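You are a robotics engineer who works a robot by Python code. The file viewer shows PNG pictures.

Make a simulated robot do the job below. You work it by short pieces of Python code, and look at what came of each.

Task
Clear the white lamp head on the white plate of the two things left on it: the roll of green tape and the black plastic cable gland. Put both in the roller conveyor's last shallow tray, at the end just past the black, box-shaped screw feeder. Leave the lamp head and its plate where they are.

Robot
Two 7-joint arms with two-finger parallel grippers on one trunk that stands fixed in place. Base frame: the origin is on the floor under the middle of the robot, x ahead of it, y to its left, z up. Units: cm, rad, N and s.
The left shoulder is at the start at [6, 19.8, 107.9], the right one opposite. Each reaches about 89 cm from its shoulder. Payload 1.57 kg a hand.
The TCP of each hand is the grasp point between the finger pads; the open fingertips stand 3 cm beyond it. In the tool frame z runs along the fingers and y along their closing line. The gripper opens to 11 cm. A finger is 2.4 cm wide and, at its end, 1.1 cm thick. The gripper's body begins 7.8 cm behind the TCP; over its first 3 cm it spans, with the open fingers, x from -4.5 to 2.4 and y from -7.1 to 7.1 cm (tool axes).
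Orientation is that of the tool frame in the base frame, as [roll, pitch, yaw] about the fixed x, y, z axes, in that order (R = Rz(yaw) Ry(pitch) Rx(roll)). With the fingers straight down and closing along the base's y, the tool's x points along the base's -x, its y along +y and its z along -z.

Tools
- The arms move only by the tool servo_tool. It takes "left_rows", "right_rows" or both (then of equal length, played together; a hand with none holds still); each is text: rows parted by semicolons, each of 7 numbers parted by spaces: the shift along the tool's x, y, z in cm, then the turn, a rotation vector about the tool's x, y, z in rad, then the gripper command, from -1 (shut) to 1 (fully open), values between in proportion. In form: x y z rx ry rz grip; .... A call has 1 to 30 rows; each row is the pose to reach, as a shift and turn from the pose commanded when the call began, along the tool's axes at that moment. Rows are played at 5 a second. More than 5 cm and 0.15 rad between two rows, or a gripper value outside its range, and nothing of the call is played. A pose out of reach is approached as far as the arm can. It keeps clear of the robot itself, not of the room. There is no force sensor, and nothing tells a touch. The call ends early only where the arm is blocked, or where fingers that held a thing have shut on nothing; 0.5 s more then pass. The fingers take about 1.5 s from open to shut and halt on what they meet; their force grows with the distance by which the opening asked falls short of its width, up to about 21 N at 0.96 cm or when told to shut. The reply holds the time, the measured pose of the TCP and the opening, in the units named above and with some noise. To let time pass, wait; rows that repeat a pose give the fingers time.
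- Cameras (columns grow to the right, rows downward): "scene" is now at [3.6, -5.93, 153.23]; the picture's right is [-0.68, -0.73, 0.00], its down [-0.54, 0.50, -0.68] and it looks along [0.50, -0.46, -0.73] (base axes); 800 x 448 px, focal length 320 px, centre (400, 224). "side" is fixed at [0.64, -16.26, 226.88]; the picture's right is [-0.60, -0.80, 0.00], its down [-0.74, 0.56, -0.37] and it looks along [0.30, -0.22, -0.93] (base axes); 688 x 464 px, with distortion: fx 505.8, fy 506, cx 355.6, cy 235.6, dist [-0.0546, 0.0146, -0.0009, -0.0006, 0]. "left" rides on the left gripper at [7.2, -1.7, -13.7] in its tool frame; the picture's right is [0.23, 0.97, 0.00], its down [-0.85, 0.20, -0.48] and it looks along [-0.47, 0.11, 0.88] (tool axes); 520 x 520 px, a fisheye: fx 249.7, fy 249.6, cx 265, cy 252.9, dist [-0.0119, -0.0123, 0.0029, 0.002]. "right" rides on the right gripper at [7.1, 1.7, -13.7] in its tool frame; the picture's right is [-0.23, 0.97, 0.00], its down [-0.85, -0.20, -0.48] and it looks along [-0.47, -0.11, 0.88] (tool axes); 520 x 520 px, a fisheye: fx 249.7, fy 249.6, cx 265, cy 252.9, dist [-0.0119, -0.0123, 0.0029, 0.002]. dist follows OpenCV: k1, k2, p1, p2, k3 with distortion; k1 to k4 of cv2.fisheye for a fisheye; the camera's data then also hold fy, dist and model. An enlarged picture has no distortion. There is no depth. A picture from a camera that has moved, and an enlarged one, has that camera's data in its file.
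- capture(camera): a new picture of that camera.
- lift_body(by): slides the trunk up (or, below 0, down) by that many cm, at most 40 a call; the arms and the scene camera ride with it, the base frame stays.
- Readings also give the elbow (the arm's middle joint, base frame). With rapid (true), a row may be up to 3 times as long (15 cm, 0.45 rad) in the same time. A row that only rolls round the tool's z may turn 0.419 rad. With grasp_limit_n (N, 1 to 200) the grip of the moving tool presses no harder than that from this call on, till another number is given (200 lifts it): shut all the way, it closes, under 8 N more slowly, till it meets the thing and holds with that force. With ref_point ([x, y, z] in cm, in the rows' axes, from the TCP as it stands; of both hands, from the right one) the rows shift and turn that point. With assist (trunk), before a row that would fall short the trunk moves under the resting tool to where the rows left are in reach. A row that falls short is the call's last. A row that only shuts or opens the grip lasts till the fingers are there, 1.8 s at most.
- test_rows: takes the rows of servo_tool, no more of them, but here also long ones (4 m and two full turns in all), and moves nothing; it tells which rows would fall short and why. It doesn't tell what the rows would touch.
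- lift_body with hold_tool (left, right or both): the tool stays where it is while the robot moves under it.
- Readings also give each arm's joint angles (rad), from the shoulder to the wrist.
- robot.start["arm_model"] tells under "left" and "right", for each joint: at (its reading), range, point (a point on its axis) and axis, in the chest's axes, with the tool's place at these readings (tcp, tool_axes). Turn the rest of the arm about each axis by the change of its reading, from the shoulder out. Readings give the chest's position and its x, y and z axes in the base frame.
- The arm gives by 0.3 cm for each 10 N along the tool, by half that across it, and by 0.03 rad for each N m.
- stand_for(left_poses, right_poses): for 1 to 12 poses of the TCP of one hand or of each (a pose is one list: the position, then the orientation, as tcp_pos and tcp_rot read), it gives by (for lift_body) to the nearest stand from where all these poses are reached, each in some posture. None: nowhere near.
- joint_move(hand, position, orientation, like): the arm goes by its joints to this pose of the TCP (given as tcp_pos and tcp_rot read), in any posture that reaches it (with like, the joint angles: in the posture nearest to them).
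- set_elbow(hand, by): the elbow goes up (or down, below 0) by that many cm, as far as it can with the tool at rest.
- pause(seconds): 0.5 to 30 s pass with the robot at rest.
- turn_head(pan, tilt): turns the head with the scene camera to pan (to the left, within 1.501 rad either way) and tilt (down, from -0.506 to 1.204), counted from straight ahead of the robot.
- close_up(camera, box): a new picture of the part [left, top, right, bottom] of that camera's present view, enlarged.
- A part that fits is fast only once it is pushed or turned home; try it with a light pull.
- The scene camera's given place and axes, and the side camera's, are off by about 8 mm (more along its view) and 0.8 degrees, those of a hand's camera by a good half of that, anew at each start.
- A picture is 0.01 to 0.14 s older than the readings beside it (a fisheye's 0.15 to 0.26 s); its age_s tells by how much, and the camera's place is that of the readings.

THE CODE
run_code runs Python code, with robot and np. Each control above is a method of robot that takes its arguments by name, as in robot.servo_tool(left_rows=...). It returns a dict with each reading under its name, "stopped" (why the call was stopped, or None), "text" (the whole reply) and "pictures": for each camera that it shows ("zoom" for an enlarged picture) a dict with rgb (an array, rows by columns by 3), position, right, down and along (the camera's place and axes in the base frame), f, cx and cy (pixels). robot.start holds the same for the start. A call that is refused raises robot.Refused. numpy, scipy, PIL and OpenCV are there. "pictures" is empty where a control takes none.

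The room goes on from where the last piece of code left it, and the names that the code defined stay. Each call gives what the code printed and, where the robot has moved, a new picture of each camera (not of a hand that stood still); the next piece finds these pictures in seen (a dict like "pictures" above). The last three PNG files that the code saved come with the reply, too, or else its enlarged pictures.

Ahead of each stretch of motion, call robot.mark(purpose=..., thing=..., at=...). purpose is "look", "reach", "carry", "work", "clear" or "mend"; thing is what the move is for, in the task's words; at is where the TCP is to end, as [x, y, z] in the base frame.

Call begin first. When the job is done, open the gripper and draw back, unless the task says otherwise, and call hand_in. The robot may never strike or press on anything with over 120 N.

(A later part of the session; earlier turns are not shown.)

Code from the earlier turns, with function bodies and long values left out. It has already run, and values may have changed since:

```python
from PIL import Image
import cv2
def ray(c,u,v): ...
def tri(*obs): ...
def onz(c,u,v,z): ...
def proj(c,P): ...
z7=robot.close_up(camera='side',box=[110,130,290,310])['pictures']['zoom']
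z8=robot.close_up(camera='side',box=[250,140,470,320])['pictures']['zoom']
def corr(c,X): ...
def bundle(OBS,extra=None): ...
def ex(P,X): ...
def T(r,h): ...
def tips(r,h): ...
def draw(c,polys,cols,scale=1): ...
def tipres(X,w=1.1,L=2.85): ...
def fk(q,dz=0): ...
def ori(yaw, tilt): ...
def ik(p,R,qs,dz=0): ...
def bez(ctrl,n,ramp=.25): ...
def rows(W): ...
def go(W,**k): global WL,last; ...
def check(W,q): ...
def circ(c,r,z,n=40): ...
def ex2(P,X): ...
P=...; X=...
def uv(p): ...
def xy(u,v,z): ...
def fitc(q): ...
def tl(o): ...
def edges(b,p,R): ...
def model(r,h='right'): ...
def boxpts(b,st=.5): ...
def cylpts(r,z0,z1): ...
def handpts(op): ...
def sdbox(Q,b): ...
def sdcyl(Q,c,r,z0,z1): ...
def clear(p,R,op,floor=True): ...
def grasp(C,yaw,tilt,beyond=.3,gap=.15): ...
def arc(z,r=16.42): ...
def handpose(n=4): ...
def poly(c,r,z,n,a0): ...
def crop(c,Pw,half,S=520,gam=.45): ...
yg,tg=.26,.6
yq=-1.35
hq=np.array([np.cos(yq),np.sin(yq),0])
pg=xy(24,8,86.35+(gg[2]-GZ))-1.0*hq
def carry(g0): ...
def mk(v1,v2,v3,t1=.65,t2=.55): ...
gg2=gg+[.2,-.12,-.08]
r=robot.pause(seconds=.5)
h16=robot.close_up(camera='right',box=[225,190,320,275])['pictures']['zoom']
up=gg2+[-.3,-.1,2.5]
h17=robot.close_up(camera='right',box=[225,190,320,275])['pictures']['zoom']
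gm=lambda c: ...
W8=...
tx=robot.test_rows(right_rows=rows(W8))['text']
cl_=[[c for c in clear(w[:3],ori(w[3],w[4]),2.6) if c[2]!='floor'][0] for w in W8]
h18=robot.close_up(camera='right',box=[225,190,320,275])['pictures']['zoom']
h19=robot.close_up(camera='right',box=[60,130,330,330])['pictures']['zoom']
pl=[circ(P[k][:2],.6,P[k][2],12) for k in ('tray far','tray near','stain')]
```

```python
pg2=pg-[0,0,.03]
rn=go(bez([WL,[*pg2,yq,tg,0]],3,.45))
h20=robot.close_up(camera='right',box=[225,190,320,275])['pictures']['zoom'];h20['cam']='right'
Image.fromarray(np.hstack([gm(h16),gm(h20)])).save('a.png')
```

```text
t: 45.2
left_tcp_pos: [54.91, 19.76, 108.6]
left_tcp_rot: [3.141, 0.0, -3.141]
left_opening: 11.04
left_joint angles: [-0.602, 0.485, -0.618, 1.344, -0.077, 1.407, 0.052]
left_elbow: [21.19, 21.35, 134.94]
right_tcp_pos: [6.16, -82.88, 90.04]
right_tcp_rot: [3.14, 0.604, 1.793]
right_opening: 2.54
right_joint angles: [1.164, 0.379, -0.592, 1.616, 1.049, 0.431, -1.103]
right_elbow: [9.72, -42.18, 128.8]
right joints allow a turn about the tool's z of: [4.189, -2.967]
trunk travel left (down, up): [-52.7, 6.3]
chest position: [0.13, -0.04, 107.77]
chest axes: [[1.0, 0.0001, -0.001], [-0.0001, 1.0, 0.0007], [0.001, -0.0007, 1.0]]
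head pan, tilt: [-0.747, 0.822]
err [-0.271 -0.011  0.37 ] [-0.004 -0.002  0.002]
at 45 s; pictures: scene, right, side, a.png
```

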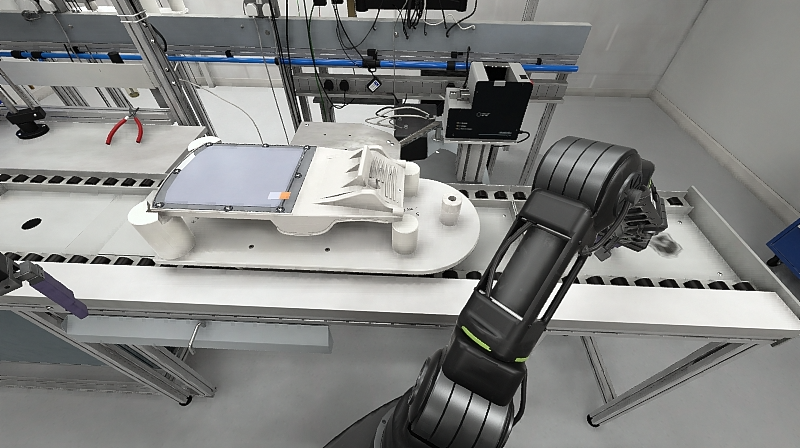

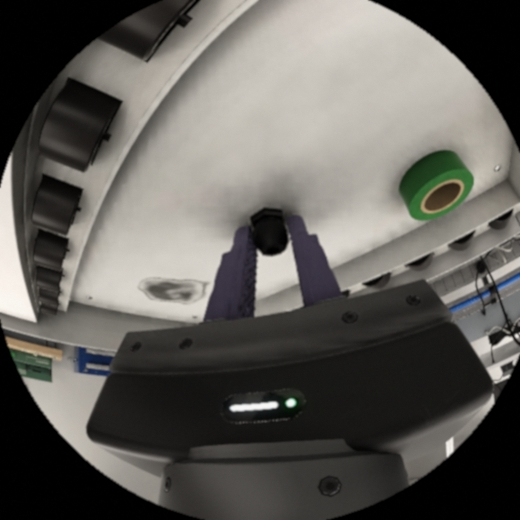

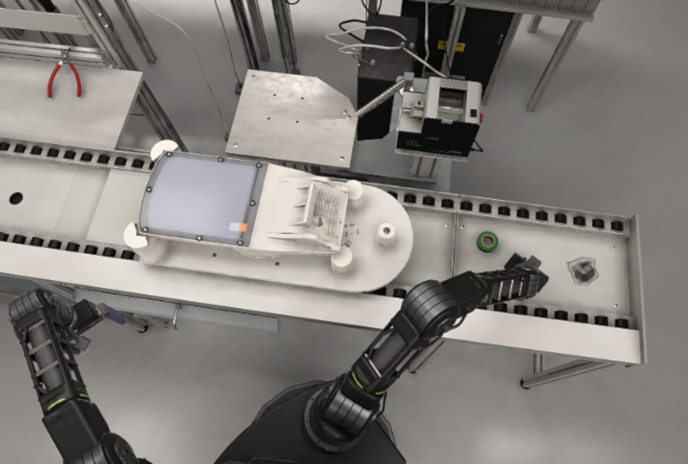

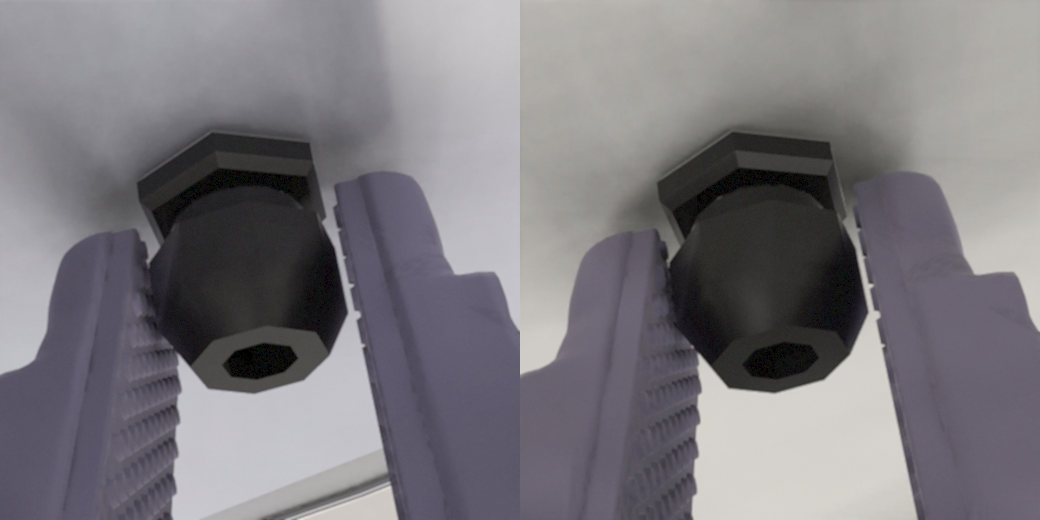

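```python
a=pg2+[0,0,.15];b=a+[0,0,15]-7*hq
W9=np.vstack([[*a,yq,tg,0],[*a,yq,tg,5.5],bez([[*a,yq,tg,5.5],[*b,yq,tg,11]],8,.4)])
robot.mark(purpose='clear',thing='black plastic cable gland',at=b.round(1).tolist())
ro=go(W9)
e1=robot.close_up(camera='side',box=[440,190,660,340])['pictures']['zoom']
e2=robot.close_up(camera='right',box=[215,90,420,220])['pictures']['zoom']
e3=robot.close_up(camera='side',box=[110,130,290,310])['pictures']['zoom']
e4=robot.close_up(camera='side',box=[250,140,470,320])['pictures']['zoom']
Image.fromarray(e1['rgb']).save('a.png');Image.fromarray(e2['rgb']).save('b.png')
Image.fromarray(np.vstack([np.hstack([z7['rgb'],z8['rgb']]),np.hstack([e3['rgb'],e4['rgb']])])).save('c.png')
for nm,A,B,u,v in (('screw NL',z7,e3,206,254),('screw FR',z7,e3,495,91),('peg',z8,e4,411,231)):
    t=A['rgb'][v-18:v+18,u-18:u+18];s=B['rgb'][v-38:v+38,u-38:u+38]
    m=cv2.matchTemplate(np.ascontiguousarray(s),np.ascontiguousarray(t),cv2.TM_CCOEFF_NORMED);print(nm,'shift px',np.array(np.unravel_index(m.argmax(),m.shape))-20,round(float(m.max()),2))
```

```text
t: 49.0
left_tcp_pos: [54.88, 19.71, 108.61]
left_tcp_rot: [3.14, 0.0, -3.141]
left_opening: 11.04
left_joint angles: [-0.602, 0.485, -0.618, 1.344, -0.077, 1.407, 0.052]
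left_elbow: [21.29, 21.07, 134.76]
right_tcp_pos: [4.96, -76.02, 105.12]
right_tcp_rot: [3.135, 0.602, 1.788]
right_opening: 11.0
right_joint angles: [0.911, -0.126, -0.714, 1.775, 0.234, 0.548, -0.476]
right_elbow: [3.32, -30.99, 136.79]
right joints allow a turn about the tool's z of: [3.491, -3.491]
trunk travel left (down, up): [-52.7, 6.3]
chest position: [0.11, -0.06, 107.75]
chest axes: [[1.0, 0.0, -0.0008], [0.0, 1.0, 0.0009], [0.0008, -0.0009, 1.0]]
head pan, tilt: [-0.747, 0.822]
err [0.062 0.019 0.3  ] [-0.001 -0.006  0.   ]
screw NL shift px [0 0] 1.0
screw FR shift px [0 0] 1.0
peg shift px [0 0] 1.0
at 49 s; pictures: scene, right, side, a.png, b.png, c.png
```

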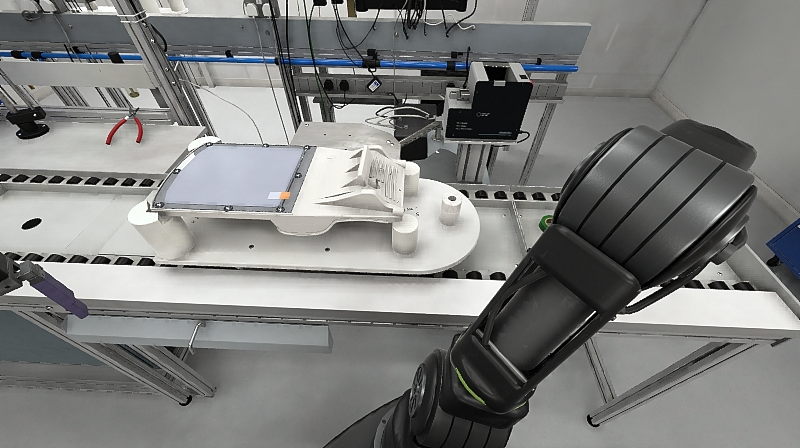

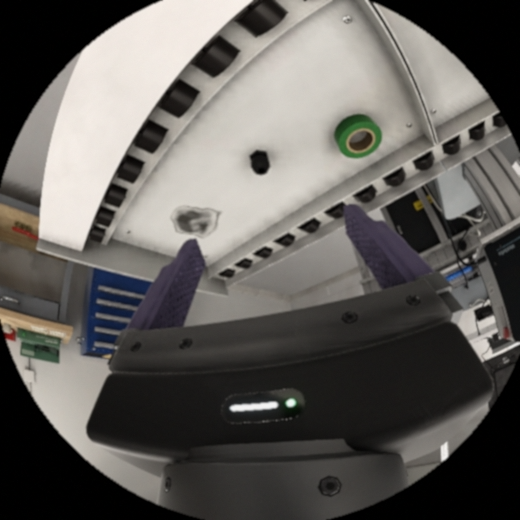

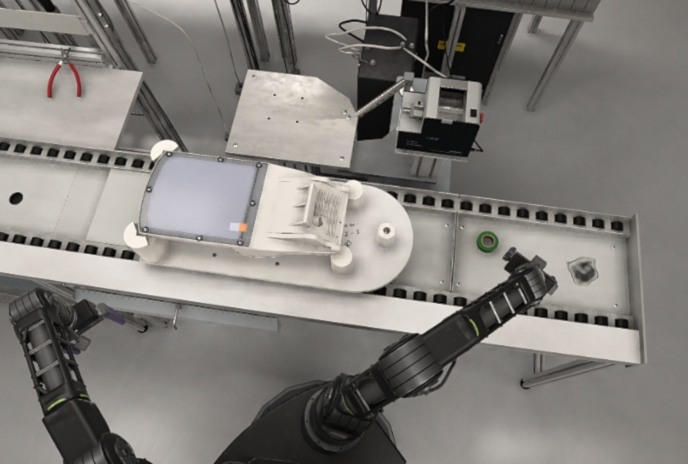

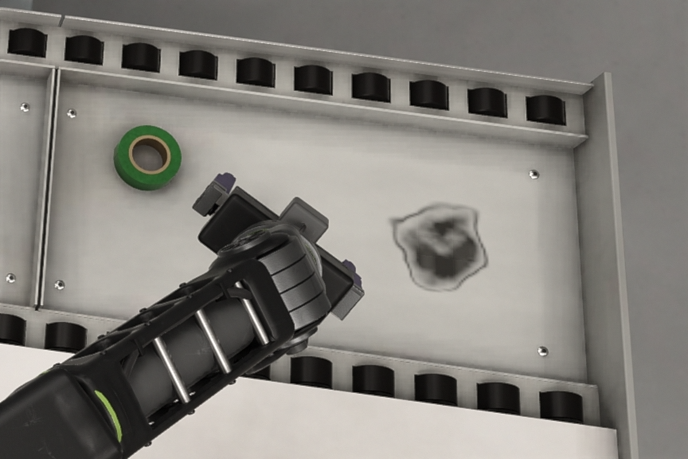

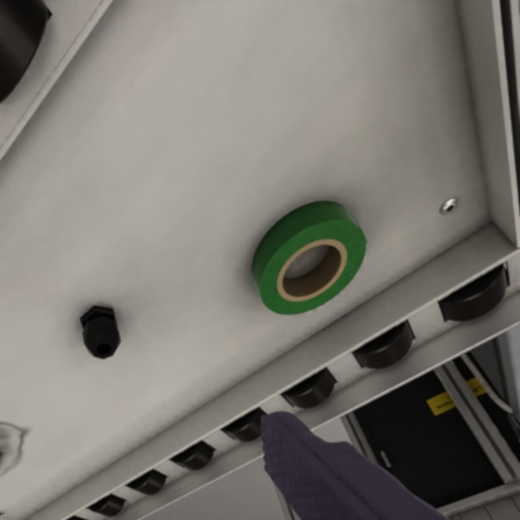

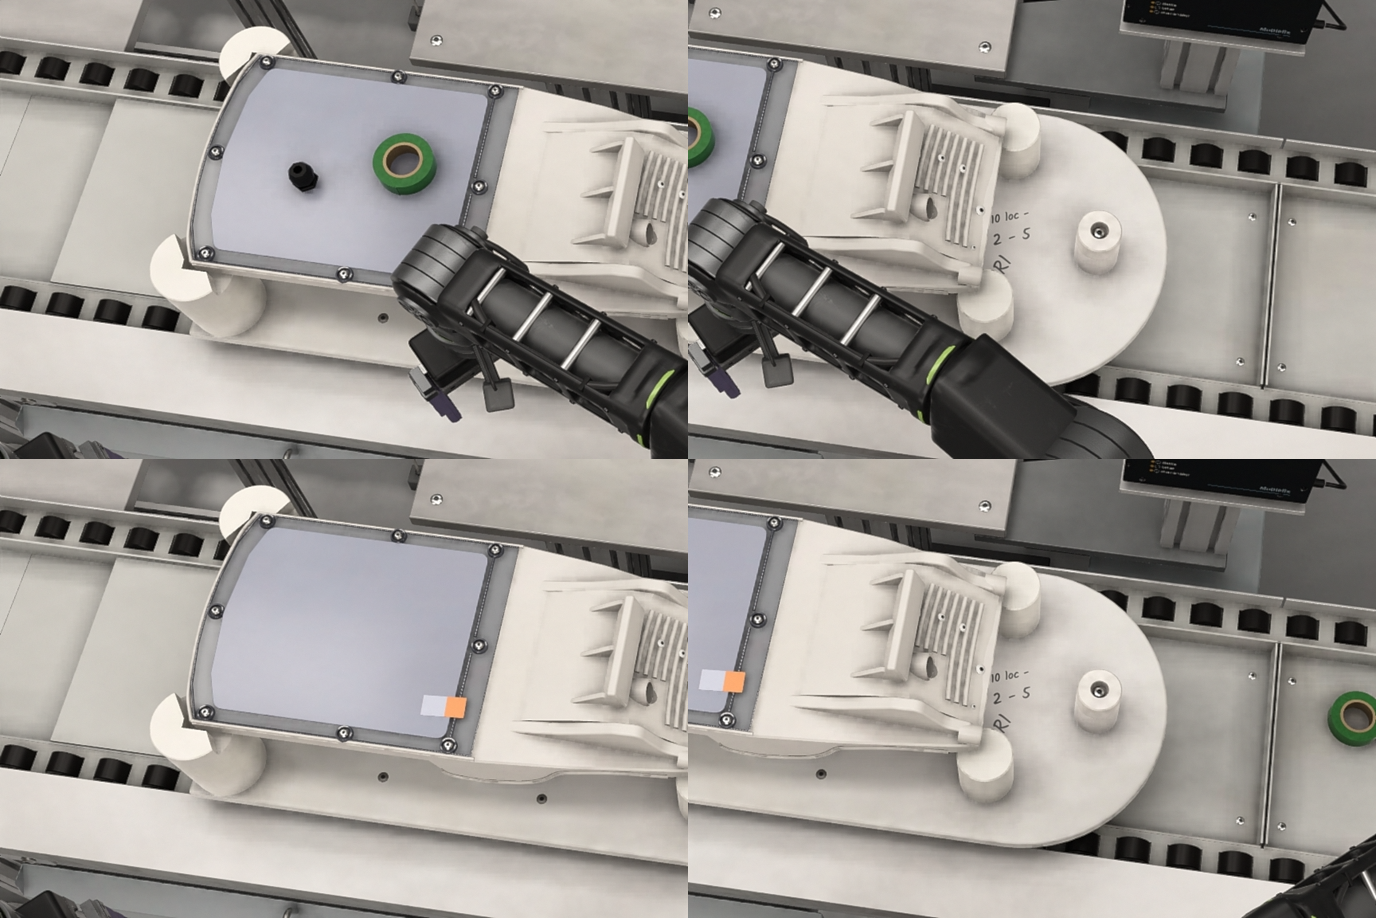

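Request:
hand_in()

```text
Handed in.
```

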